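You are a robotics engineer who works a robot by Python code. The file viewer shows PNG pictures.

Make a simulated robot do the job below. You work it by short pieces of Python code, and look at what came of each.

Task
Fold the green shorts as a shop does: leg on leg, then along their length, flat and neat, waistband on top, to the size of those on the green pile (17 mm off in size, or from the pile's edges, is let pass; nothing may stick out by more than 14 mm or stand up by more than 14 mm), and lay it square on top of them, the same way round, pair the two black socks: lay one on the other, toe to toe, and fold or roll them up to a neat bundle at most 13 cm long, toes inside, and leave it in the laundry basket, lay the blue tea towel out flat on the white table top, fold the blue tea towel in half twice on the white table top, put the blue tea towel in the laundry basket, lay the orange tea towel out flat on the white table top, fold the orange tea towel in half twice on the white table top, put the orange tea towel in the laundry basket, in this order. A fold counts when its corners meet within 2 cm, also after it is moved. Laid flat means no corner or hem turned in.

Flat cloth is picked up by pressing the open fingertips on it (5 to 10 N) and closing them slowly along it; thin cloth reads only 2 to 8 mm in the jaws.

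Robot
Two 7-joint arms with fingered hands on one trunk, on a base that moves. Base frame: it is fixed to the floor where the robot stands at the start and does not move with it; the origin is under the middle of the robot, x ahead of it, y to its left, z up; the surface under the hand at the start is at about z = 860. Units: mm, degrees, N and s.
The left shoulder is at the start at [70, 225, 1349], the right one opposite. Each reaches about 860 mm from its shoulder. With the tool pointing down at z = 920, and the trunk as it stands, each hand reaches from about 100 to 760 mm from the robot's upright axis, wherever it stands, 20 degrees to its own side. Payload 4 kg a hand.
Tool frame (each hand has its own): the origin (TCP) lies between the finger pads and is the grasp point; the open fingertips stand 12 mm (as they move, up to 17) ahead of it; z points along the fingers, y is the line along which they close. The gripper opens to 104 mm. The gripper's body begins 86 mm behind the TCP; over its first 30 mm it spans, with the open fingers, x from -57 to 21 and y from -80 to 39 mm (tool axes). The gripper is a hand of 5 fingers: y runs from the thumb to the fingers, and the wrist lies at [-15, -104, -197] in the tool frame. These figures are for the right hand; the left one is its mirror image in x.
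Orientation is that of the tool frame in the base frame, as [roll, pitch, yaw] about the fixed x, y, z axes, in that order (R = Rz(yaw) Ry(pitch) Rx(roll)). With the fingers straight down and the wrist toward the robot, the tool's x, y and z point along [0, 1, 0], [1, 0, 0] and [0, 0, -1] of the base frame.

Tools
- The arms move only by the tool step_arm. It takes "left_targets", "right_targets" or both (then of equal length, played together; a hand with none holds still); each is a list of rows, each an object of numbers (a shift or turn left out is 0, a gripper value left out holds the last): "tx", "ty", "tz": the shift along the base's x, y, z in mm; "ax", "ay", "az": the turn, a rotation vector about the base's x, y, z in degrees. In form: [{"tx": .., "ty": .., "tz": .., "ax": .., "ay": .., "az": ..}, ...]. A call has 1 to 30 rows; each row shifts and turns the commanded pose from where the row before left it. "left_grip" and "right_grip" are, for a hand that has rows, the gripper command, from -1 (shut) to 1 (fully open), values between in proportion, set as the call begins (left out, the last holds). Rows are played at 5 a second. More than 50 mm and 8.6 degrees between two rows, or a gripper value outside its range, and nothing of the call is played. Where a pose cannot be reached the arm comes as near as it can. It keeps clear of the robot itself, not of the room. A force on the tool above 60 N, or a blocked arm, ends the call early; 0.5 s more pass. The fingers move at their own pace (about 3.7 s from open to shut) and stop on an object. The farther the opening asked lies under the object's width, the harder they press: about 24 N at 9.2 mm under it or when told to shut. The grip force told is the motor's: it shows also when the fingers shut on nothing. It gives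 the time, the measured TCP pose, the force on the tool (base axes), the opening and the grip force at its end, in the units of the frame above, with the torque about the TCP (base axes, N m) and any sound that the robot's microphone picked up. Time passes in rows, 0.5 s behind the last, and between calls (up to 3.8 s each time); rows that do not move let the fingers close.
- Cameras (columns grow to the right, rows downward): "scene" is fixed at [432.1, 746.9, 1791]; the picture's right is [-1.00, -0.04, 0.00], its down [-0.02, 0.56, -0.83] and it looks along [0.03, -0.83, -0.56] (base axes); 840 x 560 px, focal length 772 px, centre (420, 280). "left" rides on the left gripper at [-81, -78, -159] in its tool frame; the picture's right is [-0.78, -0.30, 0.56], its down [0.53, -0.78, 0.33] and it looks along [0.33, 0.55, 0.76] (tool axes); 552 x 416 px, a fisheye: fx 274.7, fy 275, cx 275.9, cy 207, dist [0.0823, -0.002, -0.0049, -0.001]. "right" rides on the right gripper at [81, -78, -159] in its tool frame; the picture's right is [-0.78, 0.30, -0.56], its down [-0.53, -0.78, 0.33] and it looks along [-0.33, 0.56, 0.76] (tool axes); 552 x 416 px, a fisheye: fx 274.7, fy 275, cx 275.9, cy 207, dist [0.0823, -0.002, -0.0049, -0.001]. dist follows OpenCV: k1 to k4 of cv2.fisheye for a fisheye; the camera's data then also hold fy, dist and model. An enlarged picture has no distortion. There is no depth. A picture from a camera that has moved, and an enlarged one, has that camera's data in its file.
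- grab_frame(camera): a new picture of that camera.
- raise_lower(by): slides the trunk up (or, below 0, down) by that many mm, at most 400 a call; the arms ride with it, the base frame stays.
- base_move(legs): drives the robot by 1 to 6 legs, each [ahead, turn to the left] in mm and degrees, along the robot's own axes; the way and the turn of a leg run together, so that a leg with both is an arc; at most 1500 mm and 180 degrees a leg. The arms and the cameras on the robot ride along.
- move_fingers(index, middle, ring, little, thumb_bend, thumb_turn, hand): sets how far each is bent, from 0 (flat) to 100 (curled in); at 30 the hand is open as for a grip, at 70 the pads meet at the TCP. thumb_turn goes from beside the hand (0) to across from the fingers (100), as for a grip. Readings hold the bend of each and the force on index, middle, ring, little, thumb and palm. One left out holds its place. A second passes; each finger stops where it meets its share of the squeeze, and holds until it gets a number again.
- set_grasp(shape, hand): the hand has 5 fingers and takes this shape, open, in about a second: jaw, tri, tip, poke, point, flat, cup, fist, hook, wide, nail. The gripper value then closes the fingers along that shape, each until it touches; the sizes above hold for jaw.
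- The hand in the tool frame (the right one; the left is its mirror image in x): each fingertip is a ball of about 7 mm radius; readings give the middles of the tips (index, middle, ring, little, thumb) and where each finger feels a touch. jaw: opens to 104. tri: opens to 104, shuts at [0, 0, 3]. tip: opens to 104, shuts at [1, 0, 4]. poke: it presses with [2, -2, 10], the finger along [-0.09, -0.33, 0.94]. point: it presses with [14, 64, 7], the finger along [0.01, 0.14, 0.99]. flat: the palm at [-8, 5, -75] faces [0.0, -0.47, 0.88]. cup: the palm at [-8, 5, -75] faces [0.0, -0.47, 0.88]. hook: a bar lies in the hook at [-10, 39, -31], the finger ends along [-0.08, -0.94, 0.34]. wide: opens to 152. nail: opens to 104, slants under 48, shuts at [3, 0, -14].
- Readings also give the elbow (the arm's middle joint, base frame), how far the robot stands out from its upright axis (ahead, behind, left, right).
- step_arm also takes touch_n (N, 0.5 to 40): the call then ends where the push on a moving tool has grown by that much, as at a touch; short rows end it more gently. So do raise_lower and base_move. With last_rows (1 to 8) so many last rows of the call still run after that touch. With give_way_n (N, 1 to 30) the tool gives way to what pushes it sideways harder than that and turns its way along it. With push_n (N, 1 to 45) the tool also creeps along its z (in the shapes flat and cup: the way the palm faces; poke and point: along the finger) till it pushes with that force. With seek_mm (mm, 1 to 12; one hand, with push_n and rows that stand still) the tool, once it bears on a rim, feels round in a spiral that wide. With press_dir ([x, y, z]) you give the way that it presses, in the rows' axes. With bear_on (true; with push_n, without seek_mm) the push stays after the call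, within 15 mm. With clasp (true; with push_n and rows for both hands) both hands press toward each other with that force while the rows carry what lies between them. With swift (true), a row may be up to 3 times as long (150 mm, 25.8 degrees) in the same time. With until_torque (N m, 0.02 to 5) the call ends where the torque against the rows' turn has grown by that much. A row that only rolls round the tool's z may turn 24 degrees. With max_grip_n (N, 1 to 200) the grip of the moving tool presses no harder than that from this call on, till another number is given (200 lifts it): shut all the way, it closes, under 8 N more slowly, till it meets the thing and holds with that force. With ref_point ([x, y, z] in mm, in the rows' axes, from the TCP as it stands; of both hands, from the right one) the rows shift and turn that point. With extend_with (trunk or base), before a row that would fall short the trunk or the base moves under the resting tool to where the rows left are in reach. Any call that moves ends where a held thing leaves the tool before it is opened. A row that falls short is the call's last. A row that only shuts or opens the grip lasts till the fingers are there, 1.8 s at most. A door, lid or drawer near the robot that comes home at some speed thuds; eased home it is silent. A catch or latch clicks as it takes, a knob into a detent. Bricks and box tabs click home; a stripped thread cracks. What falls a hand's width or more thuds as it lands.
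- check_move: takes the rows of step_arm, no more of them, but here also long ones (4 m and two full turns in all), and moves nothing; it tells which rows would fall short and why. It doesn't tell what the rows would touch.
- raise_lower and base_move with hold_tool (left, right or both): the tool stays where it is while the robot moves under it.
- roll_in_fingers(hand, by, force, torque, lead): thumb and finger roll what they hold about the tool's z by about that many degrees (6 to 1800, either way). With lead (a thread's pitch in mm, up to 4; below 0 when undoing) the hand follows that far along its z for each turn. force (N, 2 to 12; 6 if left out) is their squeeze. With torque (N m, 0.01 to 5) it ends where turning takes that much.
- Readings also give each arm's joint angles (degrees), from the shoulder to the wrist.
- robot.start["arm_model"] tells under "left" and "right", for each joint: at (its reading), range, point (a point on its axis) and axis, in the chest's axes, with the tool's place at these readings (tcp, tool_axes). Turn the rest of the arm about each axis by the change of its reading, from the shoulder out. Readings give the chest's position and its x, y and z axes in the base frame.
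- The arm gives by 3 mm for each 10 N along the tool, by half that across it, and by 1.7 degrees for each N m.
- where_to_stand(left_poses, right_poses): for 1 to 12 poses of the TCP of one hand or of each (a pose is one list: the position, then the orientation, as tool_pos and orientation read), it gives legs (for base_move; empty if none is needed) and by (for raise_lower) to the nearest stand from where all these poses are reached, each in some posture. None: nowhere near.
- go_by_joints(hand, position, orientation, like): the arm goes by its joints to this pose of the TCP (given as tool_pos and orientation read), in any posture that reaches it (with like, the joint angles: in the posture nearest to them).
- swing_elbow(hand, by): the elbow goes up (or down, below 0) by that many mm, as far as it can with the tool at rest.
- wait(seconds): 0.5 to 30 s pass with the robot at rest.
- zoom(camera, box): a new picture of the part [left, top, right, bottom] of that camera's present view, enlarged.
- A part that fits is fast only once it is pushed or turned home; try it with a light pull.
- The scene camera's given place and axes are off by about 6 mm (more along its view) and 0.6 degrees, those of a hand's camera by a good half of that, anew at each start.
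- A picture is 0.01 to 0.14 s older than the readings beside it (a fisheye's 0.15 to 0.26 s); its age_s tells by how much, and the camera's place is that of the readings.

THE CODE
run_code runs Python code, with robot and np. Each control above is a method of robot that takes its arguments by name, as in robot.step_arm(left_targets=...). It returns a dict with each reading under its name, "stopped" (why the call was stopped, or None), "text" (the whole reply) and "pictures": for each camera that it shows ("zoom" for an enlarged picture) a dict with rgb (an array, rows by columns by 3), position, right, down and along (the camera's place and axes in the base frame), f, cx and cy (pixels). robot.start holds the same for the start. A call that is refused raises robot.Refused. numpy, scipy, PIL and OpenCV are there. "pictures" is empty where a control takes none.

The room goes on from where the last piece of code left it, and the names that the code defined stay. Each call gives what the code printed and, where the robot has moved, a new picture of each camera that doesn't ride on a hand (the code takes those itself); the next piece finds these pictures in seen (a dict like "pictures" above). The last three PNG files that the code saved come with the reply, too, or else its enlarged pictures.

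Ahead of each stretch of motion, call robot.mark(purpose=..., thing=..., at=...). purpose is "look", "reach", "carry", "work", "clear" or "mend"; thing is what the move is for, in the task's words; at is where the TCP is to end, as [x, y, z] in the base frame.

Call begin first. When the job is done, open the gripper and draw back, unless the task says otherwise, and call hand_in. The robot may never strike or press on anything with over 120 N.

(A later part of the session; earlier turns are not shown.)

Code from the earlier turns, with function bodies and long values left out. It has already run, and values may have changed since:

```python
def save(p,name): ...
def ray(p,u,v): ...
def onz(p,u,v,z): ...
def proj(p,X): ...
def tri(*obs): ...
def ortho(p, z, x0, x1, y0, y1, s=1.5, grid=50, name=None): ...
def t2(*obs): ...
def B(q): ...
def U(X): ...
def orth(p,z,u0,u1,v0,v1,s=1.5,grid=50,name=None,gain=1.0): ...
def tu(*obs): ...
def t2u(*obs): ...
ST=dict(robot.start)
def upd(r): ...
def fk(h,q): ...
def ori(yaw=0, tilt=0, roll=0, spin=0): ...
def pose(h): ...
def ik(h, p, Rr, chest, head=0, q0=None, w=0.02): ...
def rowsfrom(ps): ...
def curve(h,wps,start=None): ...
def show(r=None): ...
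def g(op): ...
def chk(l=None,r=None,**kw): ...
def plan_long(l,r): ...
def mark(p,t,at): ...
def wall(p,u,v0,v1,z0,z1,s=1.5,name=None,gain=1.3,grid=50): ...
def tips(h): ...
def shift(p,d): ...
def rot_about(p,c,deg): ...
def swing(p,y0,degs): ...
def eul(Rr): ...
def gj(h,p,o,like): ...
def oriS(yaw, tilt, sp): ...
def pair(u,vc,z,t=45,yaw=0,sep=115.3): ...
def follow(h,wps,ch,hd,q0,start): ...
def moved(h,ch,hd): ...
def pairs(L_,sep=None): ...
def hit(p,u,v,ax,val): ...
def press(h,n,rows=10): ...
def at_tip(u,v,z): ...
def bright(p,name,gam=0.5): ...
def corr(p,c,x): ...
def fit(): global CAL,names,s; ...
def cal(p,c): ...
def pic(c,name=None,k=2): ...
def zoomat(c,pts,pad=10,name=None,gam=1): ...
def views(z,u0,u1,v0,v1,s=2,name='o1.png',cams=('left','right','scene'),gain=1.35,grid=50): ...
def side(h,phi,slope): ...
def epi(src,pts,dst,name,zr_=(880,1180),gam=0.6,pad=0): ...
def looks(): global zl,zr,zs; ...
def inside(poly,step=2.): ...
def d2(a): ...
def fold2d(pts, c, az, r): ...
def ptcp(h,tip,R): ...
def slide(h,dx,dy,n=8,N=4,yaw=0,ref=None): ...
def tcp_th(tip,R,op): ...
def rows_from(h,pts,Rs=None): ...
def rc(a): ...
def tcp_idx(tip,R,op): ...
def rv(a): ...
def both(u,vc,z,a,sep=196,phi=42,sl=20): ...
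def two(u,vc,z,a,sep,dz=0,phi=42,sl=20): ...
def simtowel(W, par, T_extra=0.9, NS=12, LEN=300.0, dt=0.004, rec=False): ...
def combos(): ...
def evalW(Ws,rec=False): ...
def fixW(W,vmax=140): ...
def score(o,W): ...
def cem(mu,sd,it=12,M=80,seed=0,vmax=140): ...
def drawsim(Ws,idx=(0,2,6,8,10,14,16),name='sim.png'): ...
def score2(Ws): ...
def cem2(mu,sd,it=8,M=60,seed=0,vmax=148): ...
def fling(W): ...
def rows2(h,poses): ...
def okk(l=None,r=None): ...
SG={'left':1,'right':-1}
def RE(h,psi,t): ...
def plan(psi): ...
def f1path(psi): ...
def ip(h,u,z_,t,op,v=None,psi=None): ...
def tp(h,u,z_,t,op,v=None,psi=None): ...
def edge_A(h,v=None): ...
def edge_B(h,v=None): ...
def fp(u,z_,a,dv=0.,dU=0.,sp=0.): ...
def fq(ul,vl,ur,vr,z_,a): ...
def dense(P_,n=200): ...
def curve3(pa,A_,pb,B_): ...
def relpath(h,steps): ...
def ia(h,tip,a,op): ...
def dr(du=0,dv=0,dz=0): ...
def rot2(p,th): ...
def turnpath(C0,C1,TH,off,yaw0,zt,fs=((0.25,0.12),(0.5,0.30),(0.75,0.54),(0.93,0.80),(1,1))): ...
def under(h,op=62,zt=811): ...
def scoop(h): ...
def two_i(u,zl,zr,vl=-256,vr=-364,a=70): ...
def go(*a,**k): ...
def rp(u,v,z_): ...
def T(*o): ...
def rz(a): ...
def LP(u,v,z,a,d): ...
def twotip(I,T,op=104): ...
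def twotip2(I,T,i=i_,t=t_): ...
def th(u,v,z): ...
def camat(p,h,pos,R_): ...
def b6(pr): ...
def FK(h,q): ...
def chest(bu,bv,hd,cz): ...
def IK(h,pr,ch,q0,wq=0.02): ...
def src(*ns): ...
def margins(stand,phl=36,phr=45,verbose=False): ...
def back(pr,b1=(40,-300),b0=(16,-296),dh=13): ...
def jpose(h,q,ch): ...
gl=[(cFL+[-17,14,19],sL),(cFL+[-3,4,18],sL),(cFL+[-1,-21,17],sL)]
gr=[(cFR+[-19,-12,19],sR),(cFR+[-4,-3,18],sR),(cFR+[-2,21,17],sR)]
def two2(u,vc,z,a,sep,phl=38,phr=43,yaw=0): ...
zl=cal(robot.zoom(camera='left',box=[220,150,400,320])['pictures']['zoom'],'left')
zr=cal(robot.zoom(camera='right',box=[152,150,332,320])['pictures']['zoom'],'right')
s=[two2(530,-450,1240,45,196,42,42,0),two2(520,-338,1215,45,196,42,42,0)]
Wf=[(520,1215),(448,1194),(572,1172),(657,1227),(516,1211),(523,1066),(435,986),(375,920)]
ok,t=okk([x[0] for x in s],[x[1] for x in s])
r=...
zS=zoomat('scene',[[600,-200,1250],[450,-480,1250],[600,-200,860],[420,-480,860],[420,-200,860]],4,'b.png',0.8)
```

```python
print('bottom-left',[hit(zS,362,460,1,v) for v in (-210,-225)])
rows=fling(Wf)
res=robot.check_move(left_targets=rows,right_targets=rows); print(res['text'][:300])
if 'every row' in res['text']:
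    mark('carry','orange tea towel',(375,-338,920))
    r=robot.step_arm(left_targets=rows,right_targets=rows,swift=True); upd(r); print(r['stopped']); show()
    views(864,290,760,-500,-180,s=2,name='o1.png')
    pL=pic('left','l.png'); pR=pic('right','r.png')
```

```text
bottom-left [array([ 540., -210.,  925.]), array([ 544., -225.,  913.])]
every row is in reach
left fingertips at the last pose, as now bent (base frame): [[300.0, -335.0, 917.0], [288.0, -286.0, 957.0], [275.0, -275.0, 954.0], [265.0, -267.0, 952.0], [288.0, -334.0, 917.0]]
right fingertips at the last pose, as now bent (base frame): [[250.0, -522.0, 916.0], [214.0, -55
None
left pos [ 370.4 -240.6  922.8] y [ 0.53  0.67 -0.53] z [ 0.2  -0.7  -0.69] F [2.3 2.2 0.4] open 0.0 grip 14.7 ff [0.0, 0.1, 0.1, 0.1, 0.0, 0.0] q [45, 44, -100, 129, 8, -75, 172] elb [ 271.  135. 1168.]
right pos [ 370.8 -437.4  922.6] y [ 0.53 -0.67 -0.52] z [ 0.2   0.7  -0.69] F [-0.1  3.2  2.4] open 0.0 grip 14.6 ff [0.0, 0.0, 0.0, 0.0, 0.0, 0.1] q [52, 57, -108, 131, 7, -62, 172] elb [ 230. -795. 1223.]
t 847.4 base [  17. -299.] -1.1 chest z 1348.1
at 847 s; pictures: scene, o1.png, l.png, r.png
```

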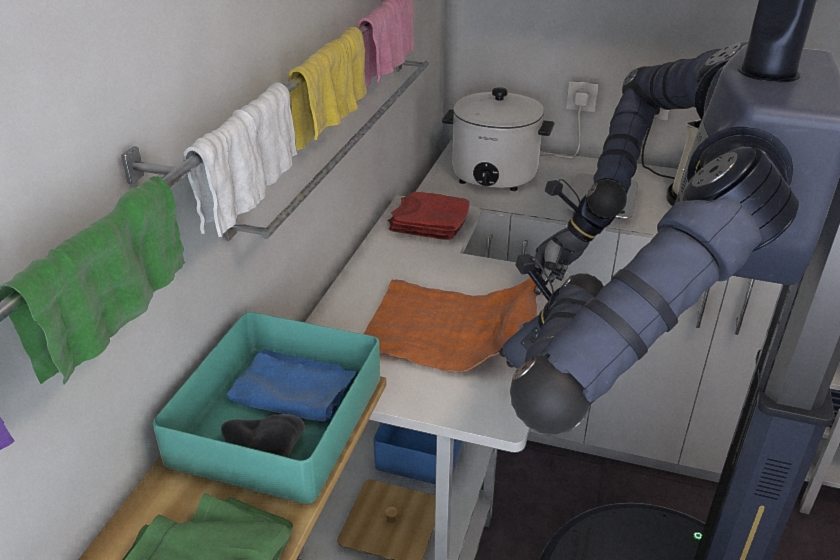

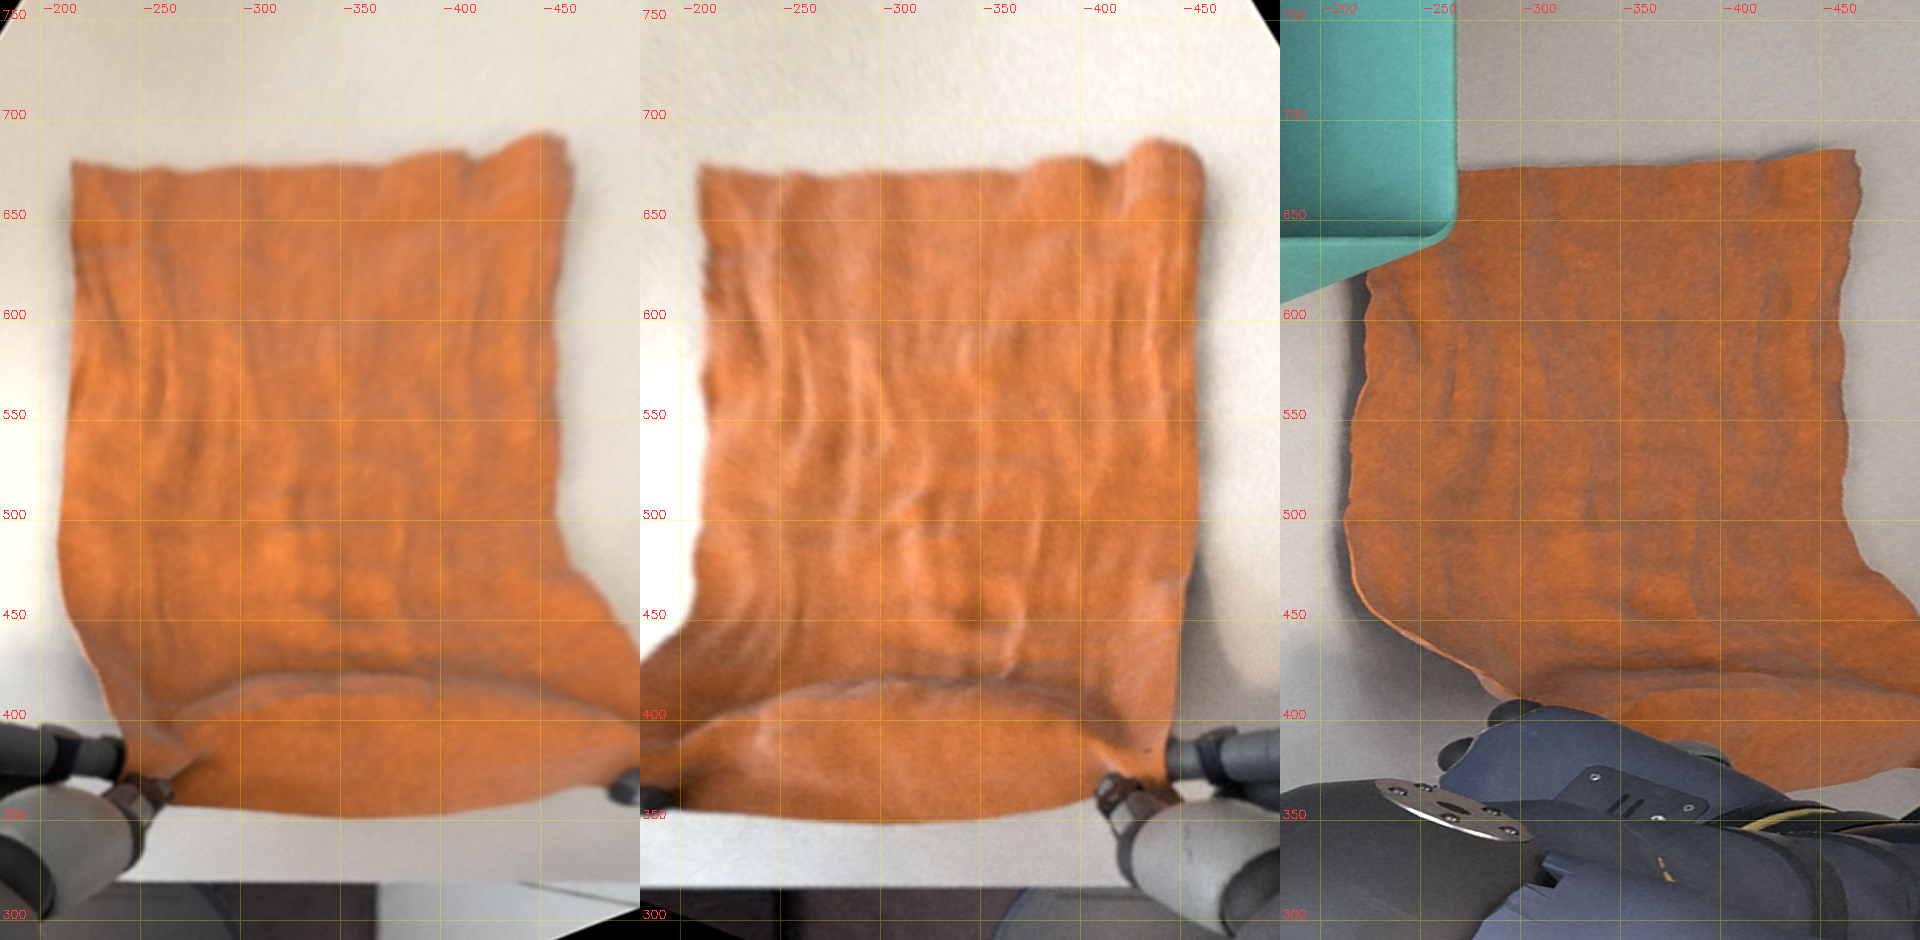

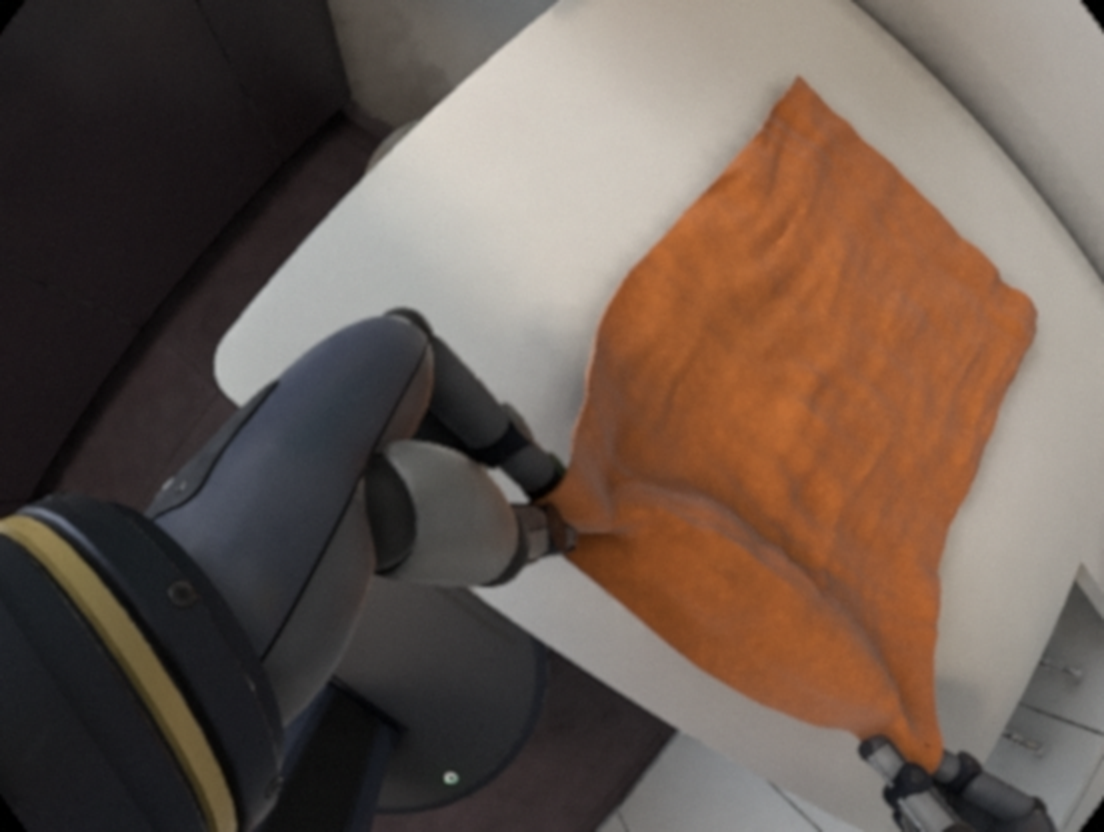

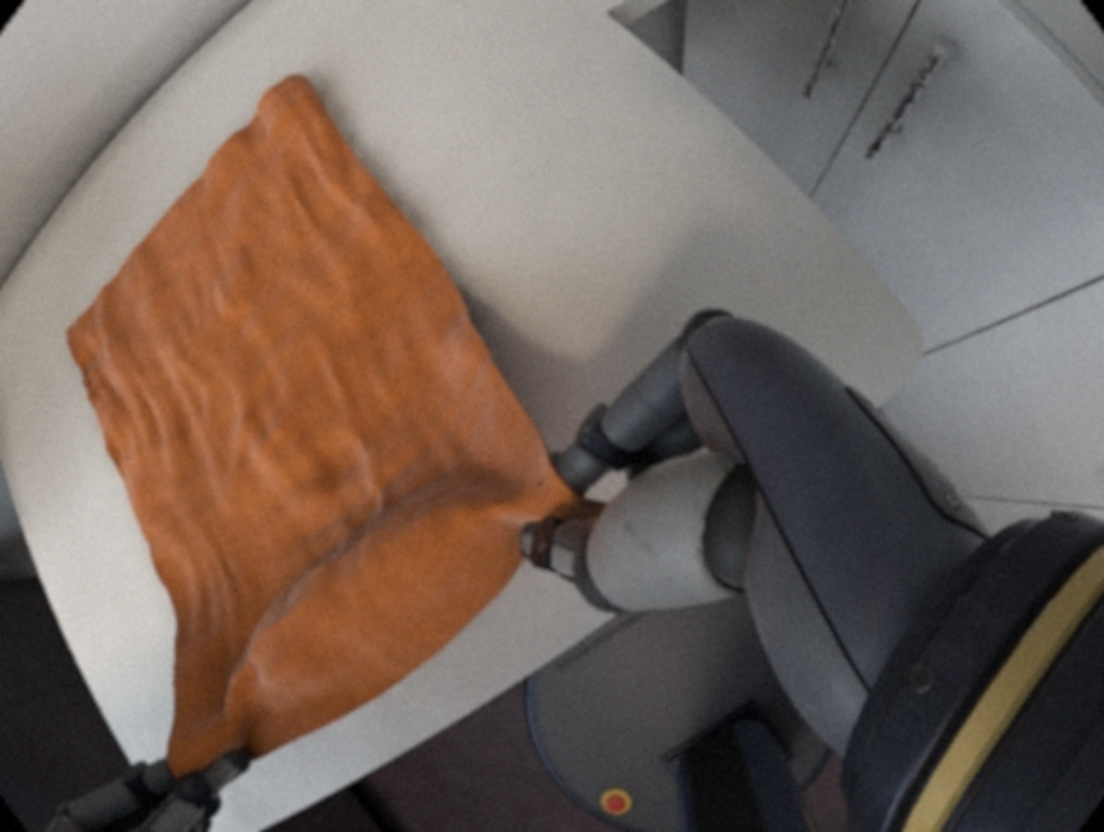

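```python
bx=[(630,-400,864),(700,-400,880),(630,-480,864),(700,-480,880)]
z1=zoomat('right',bx,pad=6,name='c.png',gam=0.7)
z2=zoomat('left',bx,pad=6,name='d.png',gam=0.8)
z3=zoomat('scene',bx,pad=6,name='b.png',gam=0.8)
```

```text
at 847 s; pictures: c.png, d.png, b.png
```

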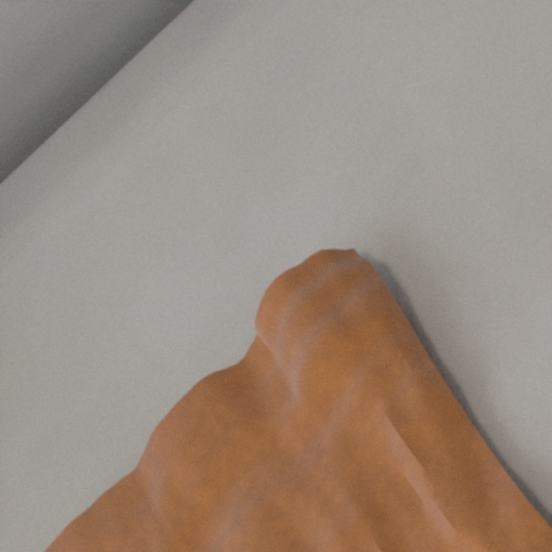

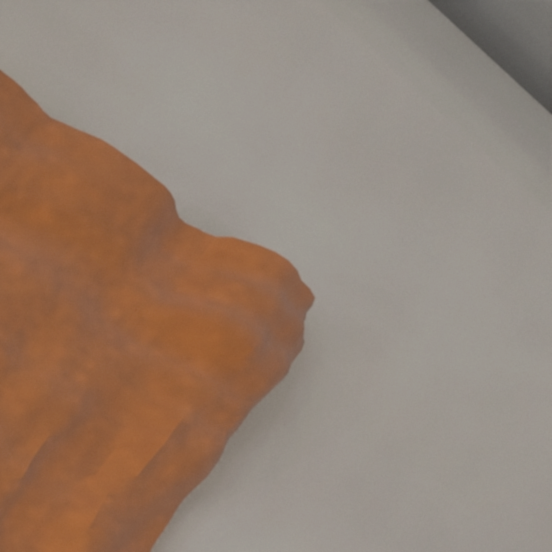

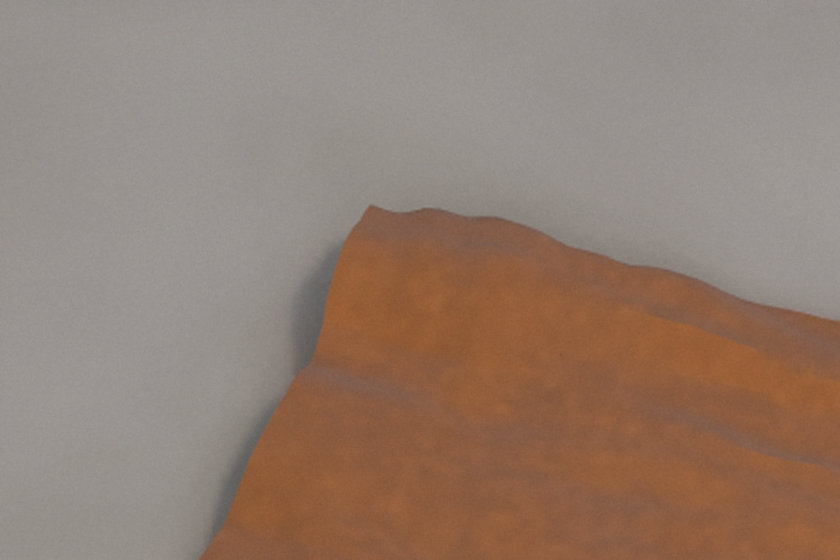

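```python
print('far right',tu((z1,355,250),(z2,314,297),(z3,370,205)))
print('far left',t2u((pL,801,76),(pR,66,333)))
Lp,Rp=two(347,-338,888,45,200)
wp=[two(347,-338,888,45,202),two(347,-338,888,45,204),two(345,-338,888,45,216),two(343,-338,888,45,246),two(341,-338,890,45,282),two(339,-338,900,45,312),two(337,-338,918,45,322)]
ok,t=okk([Lp]+[w_[0] for w_ in wp],[Rp]+[w_[1] for w_ in wp]); print(ok,t[:500] if not ok else '')
if ok:
    mark('carry','orange tea towel',(347,-238,888))
    r=go([Lp],[Rp],n=3,quiet=True)
    mark('clear','orange tea towel',(337,-177,918))
    r=robot.step_arm(left_targets=rows2('left',[w_[0] for w_ in wp]),right_targets=rows2('right',[w_[1] for w_ in wp]),left_grip=g(26),right_grip=g(26)); upd(r); show(r)
    views(864,290,720,-500,-180,s=2,name='o1.png')
    pL=pic('left','l.png'); pR=pic('right','r.png')
```

```text
far right (array([ 682.9, -461.5,  866.1]), [4.4, 3.6, 1.9])
far left (array([ 668.4, -217.4,  871.4]), [1.7, 1.7])
True 
left pos [ 341.1 -176.7  916.2] y [ 0.53  0.67 -0.52] z [ 0.2  -0.7  -0.69] F [-0.4  1.9  0.6] open 26.7 grip 0.1 ff [0.0, 0.1, 0.0, 0.0, 0.0, 0.0] q [16, 57, -75, 134, 1, -68, 157] elb [ 156.  190. 1162.]
right pos [ 340.8 -498.7  915.4] y [ 0.53 -0.67 -0.52] z [ 0.2   0.7  -0.69] F [0.5 3.  2.3] open 26.6 grip 0.0 ff [0.0, 0.0, 0.0, 0.0, 0.0, 0.0] q [27, 71, -85, 133, 4, -53, 161] elb [ 136. -832. 1234.]
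t 851.5 base [  17. -299.] -1.1 chest z 1347.2
at 851 s; pictures: scene, o1.png, l.png, r.png
```

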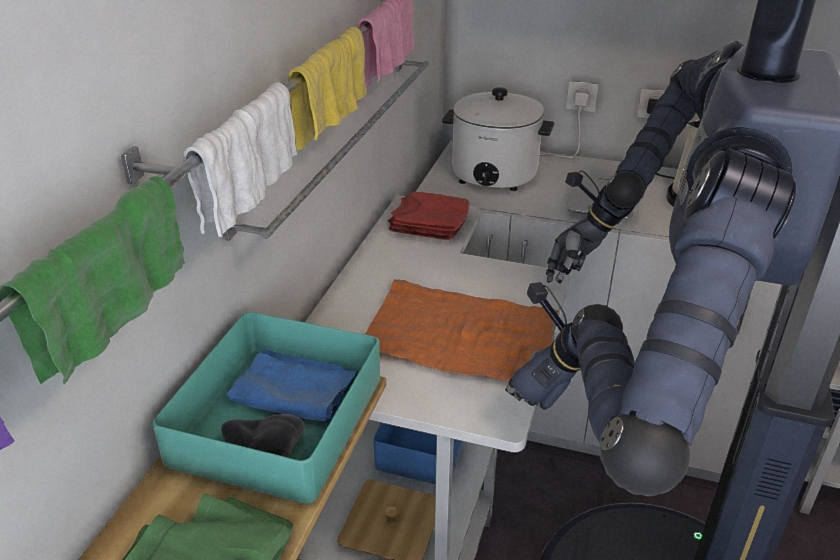

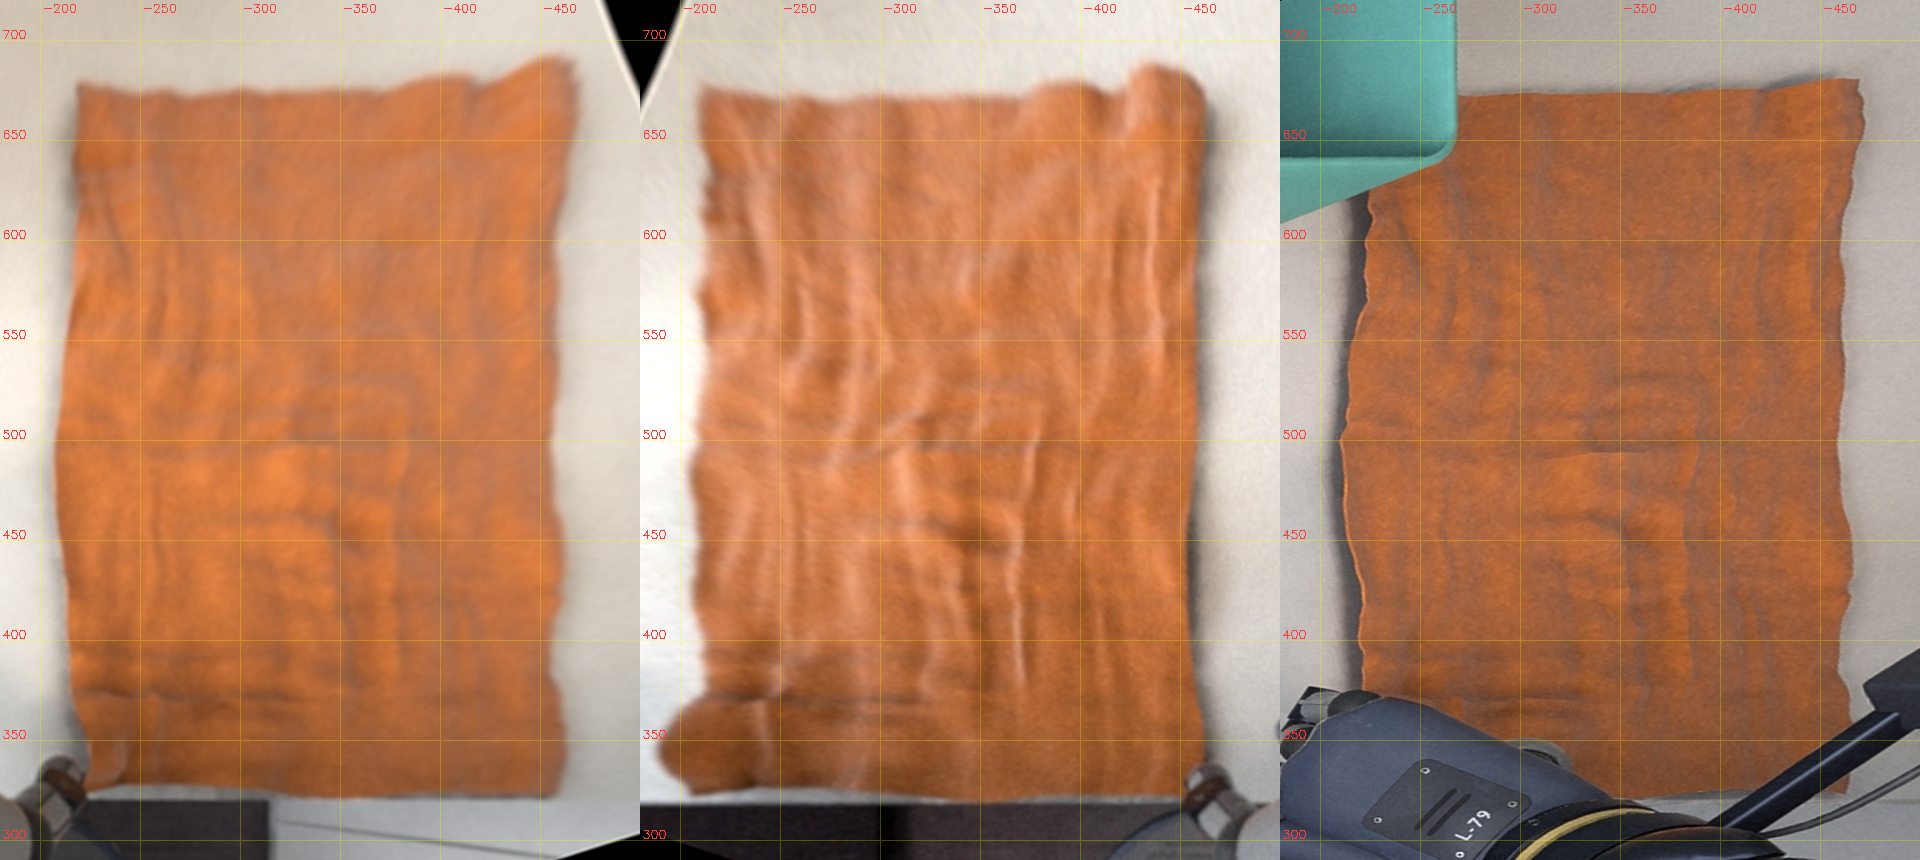

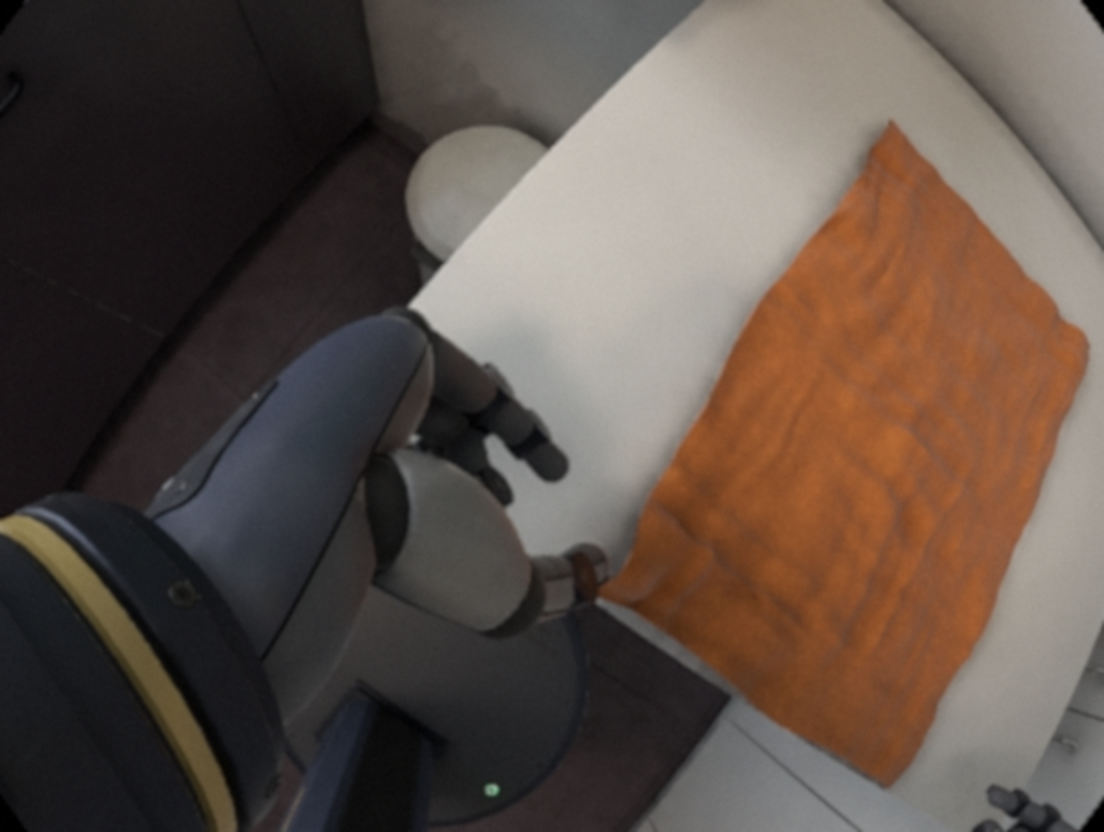

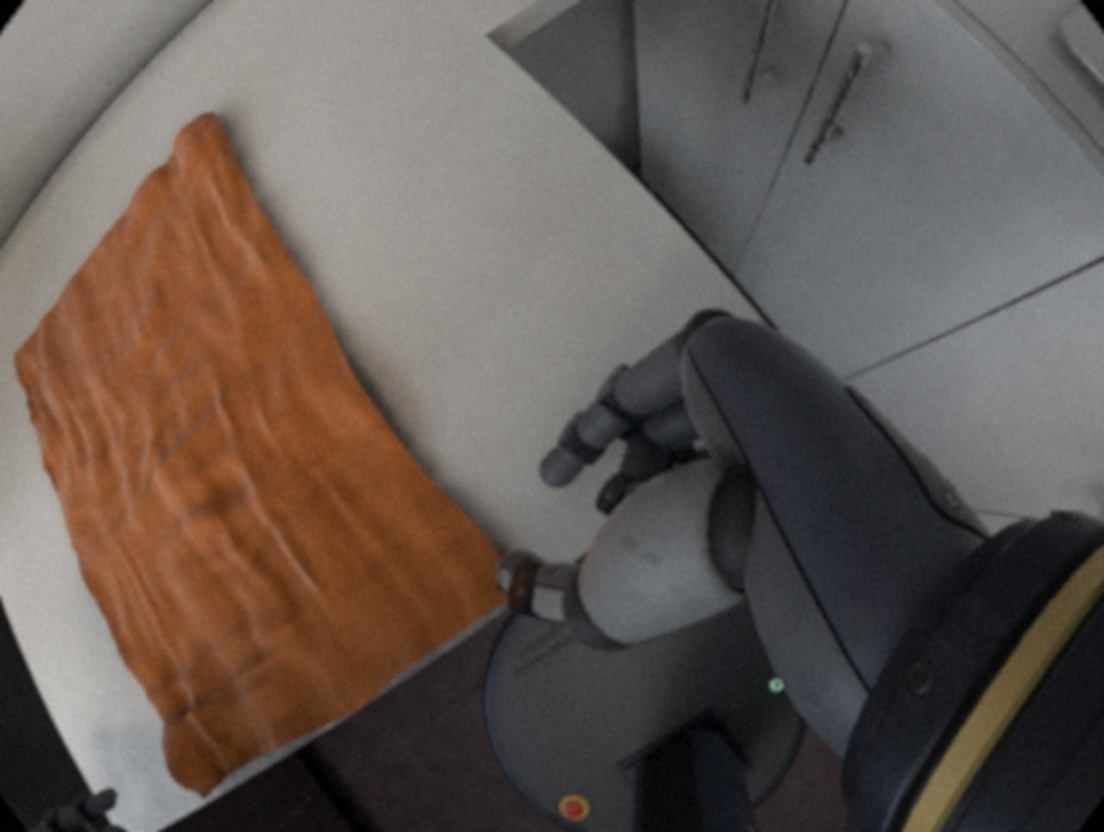

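```python
bx=[(315,-195,860),(385,-195,885),(315,-265,860),(385,-265,885)]
z1=zoomat('right',bx,pad=6,name='c.png',gam=0.7)
z2=zoomat('left',bx,pad=6,name='d.png',gam=0.8)
zA=zoomat('left',[(315,-430,860),(385,-430,885),(315,-480,860),(385,-480,885)],pad=6,name='b.png',gam=0.8)
```

```text
at 851 s; pictures: c.png, d.png, b.png
```

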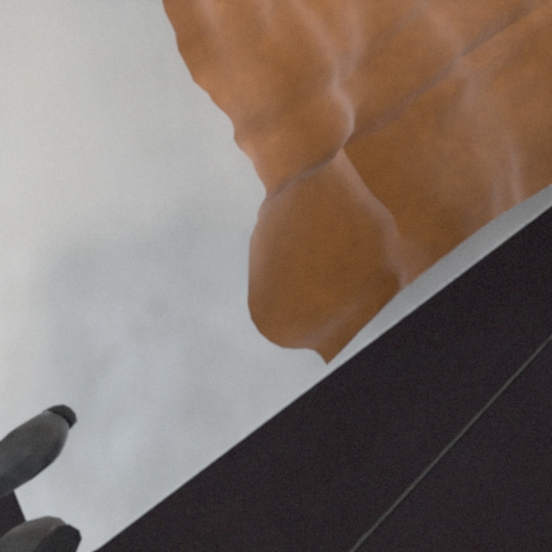

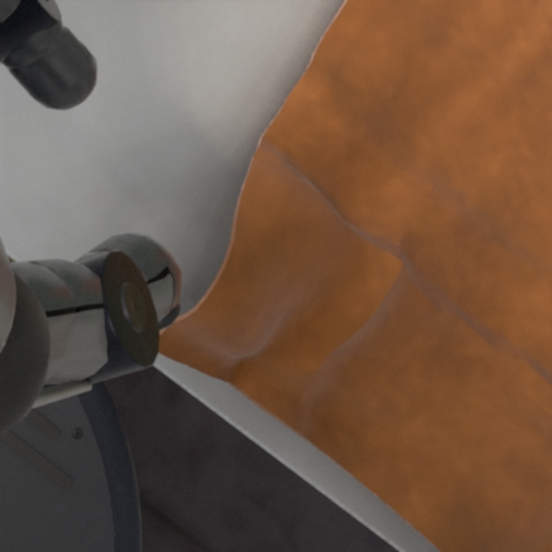

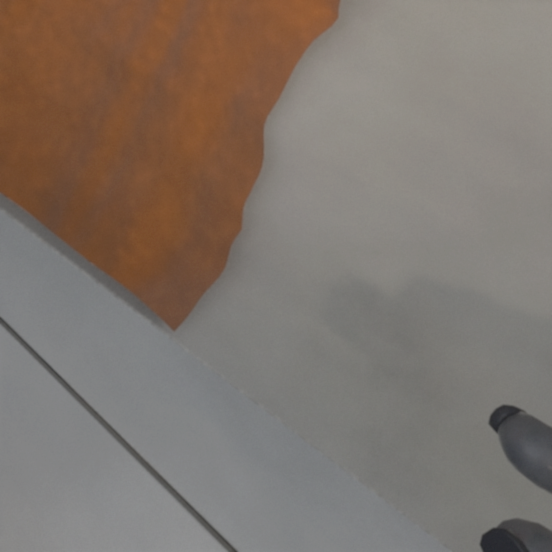

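```python
def edge3(pa,A,pb,Bp,n=40):
    Bp=np.array(Bp,float); S=np.concatenate([np.linspace(Bp[i],Bp[i+1],n) for i in range(len(Bp)-1)])
    out=[]
    for a in A:
        best=min((tri((pa,*a),(pb,*b)) for b in S[::3]),key=lambda x:sum(x[1])); out.append((U(best[0]).round(1).tolist(),best[1]))
    return out
for o in edge3(z2,[(310,62),(262,143),(240,195),(228,255),(200,300),(165,325)],z1,[(195,80),(236,128),(268,195),(251,240),(248,300),(270,342),(315,350),(329,363)]): print(o)
print('tip',hit(z1,329,363,2,863),'NR',hit(zA,175,331,2,863))
print('table edge',hit(z1,200,468,2,860),hit(z1,500,245,2,860),hit(z2,300,470,2,860),hit(zA,120,295,2,860))
print('hem',edge3(z2,[(232,382),(305,432)],z1,[(329,363),(402,285),(480,230),(552,185)]))
```

```text
([394.8, -214.8, 865.7], [0.3, 0.3])
([373.6, -216.0, 866.7], [0.1, 0.1])
([360.3, -215.6, 875.9], [0.1, 0.1])
([348.0, -218.1, 883.1], [0.1, 0.1])
([337.7, -218.6, 883.1], [0.2, 0.2])
([329.0, -217.8, 876.5], [0.1, 0.1])
tip [ 320. -205.  863.] NR [ 322. -461.  863.]
table edge [ 318. -143.  860.] [ 317. -270.  860.] [ 321. -268.  860.] [ 321. -445.  860.]
hem [([326.7, -241.3, 865.3], [1.1, 1.1]), ([327.4, -255.6, 876.7], [1.5, 1.5])]
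at 851 s; pictures: none, as the robot has not moved
```

```python
VV={'left':-237,'right':-441}
Wl=[ip('left',344,915,33,48,v=-215),ip('left',345,893,35,48,v=-226)]; Wr=[ip('right',347,914,33,48,v=-460),ip('right',352,890,35,48)]
pat=[ip('left',346,865,35,48,v=-227)]; up=[ip('left',348,880,35,48,v=-229),ip('left',352,895,35,48)]
ok,t=okk(Wl+pat+up,Wr+[Wr[-1]]*3); print(ok,t[:400] if not ok else '')
_,pp=plan(Wl,Wr,v=16)
for h in SG: print(h,[(np.round(p+R_@[0,30.5,4]).astype(int)[[0,2]].tolist(),np.round(p+R_@[0,-31.5,2]).astype(int)[[0,2]].tolist()) for p,R_ in pp[h]])
if ok:
    mark('work','orange tea towel',pat[0][0])
    r=go(Wl,Wr,lg=g(48),rg=g(48),v=16,quiet=True); print(tips('left')[[0,4]],tips('right')[[0,4]])
    r=go(pat,None,n=4,hold=1); print(tips('left')[[0,4]])
    r=go(up,None,v=12,hold=4,quiet=True)
    bx=[(310,-195,860),(385,-195,885),(310,-265,860),(385,-265,885)]
    z1=zoomat('right',bx,pad=6,name='c.png',gam=0.7)
    z2=zoomat('left',bx,pad=6,name='d.png',gam=0.8)
    views(864,290,720,-500,-180,s=2,name='o1.png')
```

```text
True 
left [([358, 898], [325, 931]), ([358, 899], [322, 930]), ([357, 901], [316, 927]), ([356, 903], [311, 924]), ([356, 906], [306, 921]), ([355, 908], [302, 917]), ([354, 910], [299, 913]), ([354, 912], [296, 910]), ([353, 914], [294, 906]), ([352, 915], [292, 902]), ([351, 916], [292, 898]), ([349, 917], [292, 895]), ([348, 917], [292, 891]), ([346, 916], [293, 887]), ([345, 915], [295, 884]), ([344, 911], [296, 878]), ([345, 899], [297, 865]), ([345, 893], [298, 859])]
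right [([358, 897], [325, 931]), ([357, 898], [321, 929]), ([356, 900], [316, 927]), ([355, 902], [310, 923]), ([355, 905], [305, 920]), ([355, 907], [302, 916]), ([354, 909], [298, 913]), ([354, 911], [296, 909]), ([354, 913], [294, 905]), ([353, 914], [294, 901]), ([353, 915], [293, 897]), ([352, 916], [294, 894]), ([351, 916], [295, 890]), ([349, 916], [296, 886]), ([348, 914], [298, 883]), ([348, 909], [300, 877]), ([351, 897], [303, 863]), ([352, 890], [305, 856])]
[[ 345.  -225.7  892.9]
 [ 297.4 -204.1  857.9]] [[ 351.9 -440.9  889.7]
 [ 304.6 -463.6  856.2]]
left pos [ 321.2 -215.3  851.4] y [ 0.74 -0.35  0.58] z [ 0.52 -0.25 -0.82] F [ 1.9 -0.6  5.1] open 49.8 grip 0.0 ff [0.0, 0.1, 0.0, 0.0, 0.0, 0.1] q [18, 46, -102, 110, -73, -64, 114] elb [ 166.  147. 1117.]
right pos [ 326.7 -452.   876.3] y [0.74 0.35 0.57] z [ 0.52  0.23 -0.82] F [-0.7  1.6  2.1] open 46.1 grip 0.0 ff [0.1, 0.0, 0.1, 0.0, 0.0, 0.1] q [20, 58, -102, 115, -76, -58, 118] elb [ 141. -795. 1166.]
t 857.0 base [  17. -299.] -1.1 chest z 1348.9
[[ 347.4 -228.3  866.8]
 [ 298.8 -205.1  830.4]]
at 859 s; pictures: scene, c.png, d.png, o1.png
```

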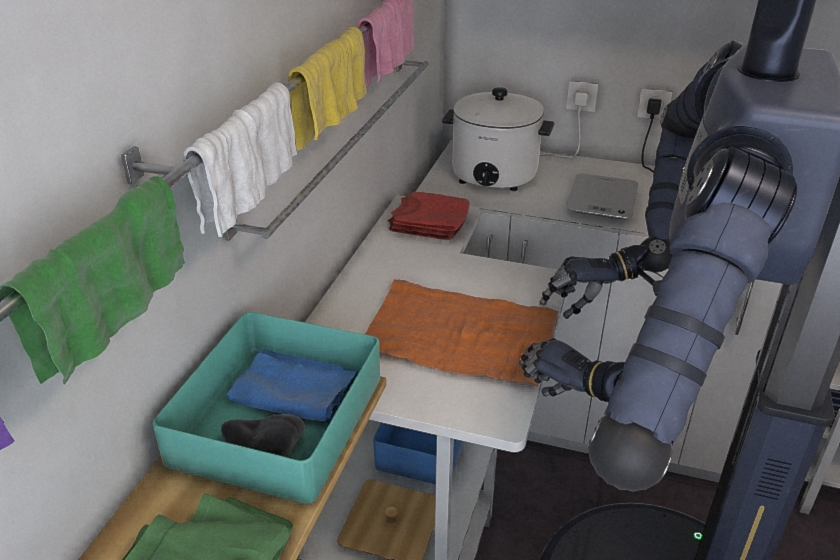

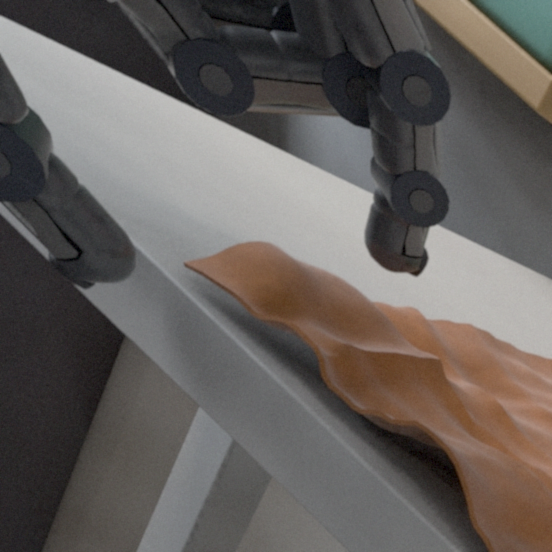

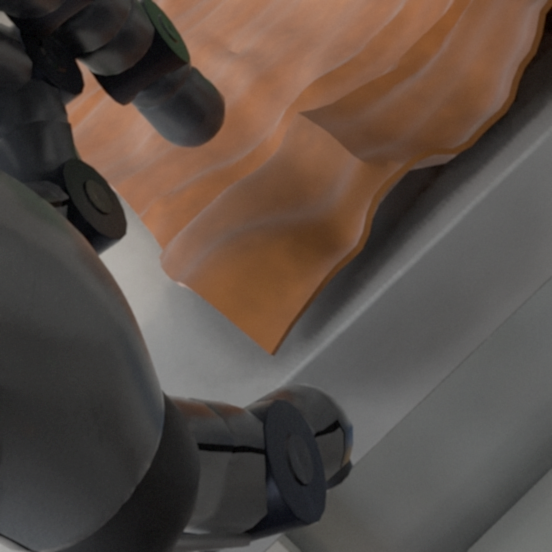

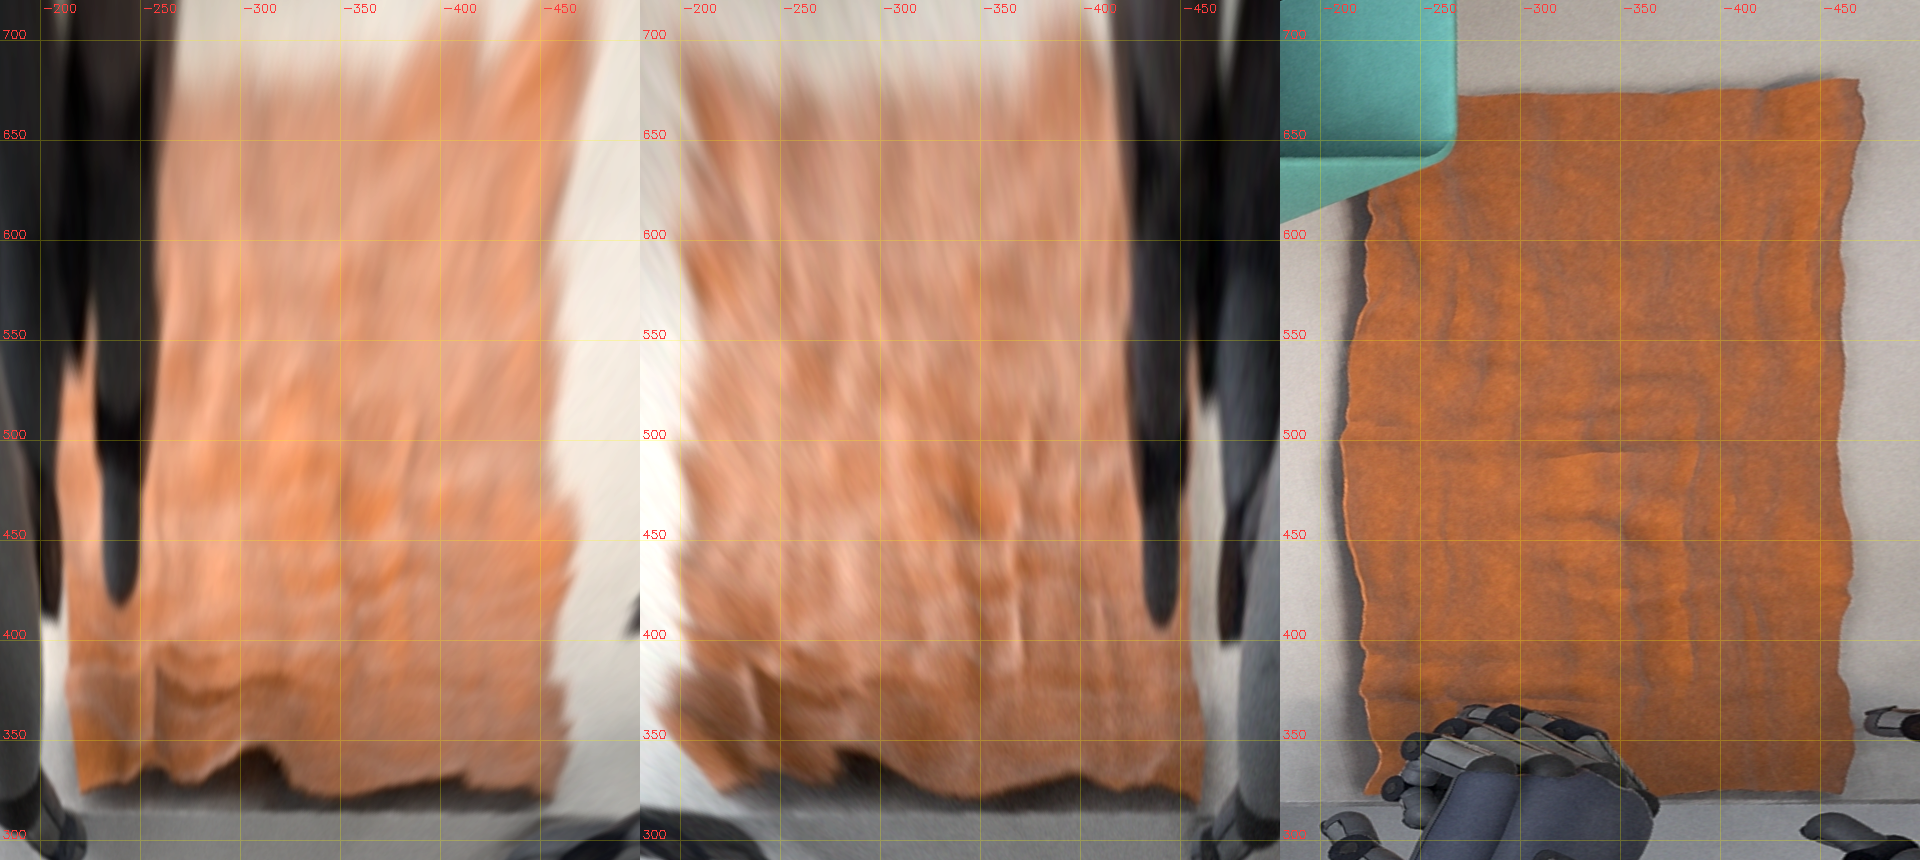

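```python
print('NL',tu((z2,274,355),(z1,185,264)))
mark('work','orange tea towel',ip('left',325,865,35,48)[0])
f0={h:ST[h+'_ft_force'][2] for h in SG}
r=go([ip('left',353,864,35,48)],[ip('right',353,863.7,35,48)],n=4,hold=1,quiet=True)
df={h:ST[h+'_ft_force'][2]-f0[h] for h in SG}; print(df,tips('left')[[0,4]],tips('right')[[0,4]])
if min(df.values())>2:
    rows=[dr(-7)]*4
    r=upd(robot.step_arm(left_targets=rows,right_targets=rows)); show(r)
    print(tips('left')[[0,4]],tips('right')[[0,4]])
z1=zoomat('left',[(300,-210,830),(300,-470,830),(320,-210,890),(320,-470,890)],pad=8,name='c.png',gam=0.7)
z2=zoomat('right',[(300,-210,830),(300,-470,830),(320,-210,890),(320,-470,890)],pad=8,name='d.png',gam=0.7)
views(864,270,700,-500,-180,s=2,name='b.png',cams=('scene',))
```

```text
NL (array([ 322.5, -220.5,  863.5]), [0.3, 0.3])
{'left': 6.3999999999999995, 'right': 4.1} [[ 353.9 -238.3  866.8]
 [ 305.1 -215.9  830.2]] [[ 353.8 -439.8  867.2]
 [ 305.1 -463.4  831.1]]
left pos [ 301.6 -225.7  851.7] y [ 0.74 -0.34  0.58] z [ 0.53 -0.24 -0.82] F [3.2 1.3 6. ] open 49.3 grip 0.0 ff [0.0, 0.1, 0.0, 0.0, 0.1, 0.0] q [15, 44, -103, 110, -74, -67, 111] elb [ 158.  139. 1106.]
right pos [ 301.1 -452.1  851.4] y [0.74 0.35 0.58] z [ 0.52  0.25 -0.82] F [0.1 1.9 6.3] open 49.0 grip 0.1 ff [0.3, 0.0, 0.0, 0.0, 0.0, 0.0] q [16, 56, -103, 110, -81, -61, 123] elb [ 132. -789. 1152.]
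t 861.5 base [  17. -299.] -1.1 chest z 1348.0
[[ 327.9 -237.9  867.5]
 [ 279.2 -215.6  830.7]] [[ 326.9 -439.9  866.7]
 [ 278.8 -462.7  831.4]]
at 862 s; pictures: scene, c.png, d.png, b.png
```

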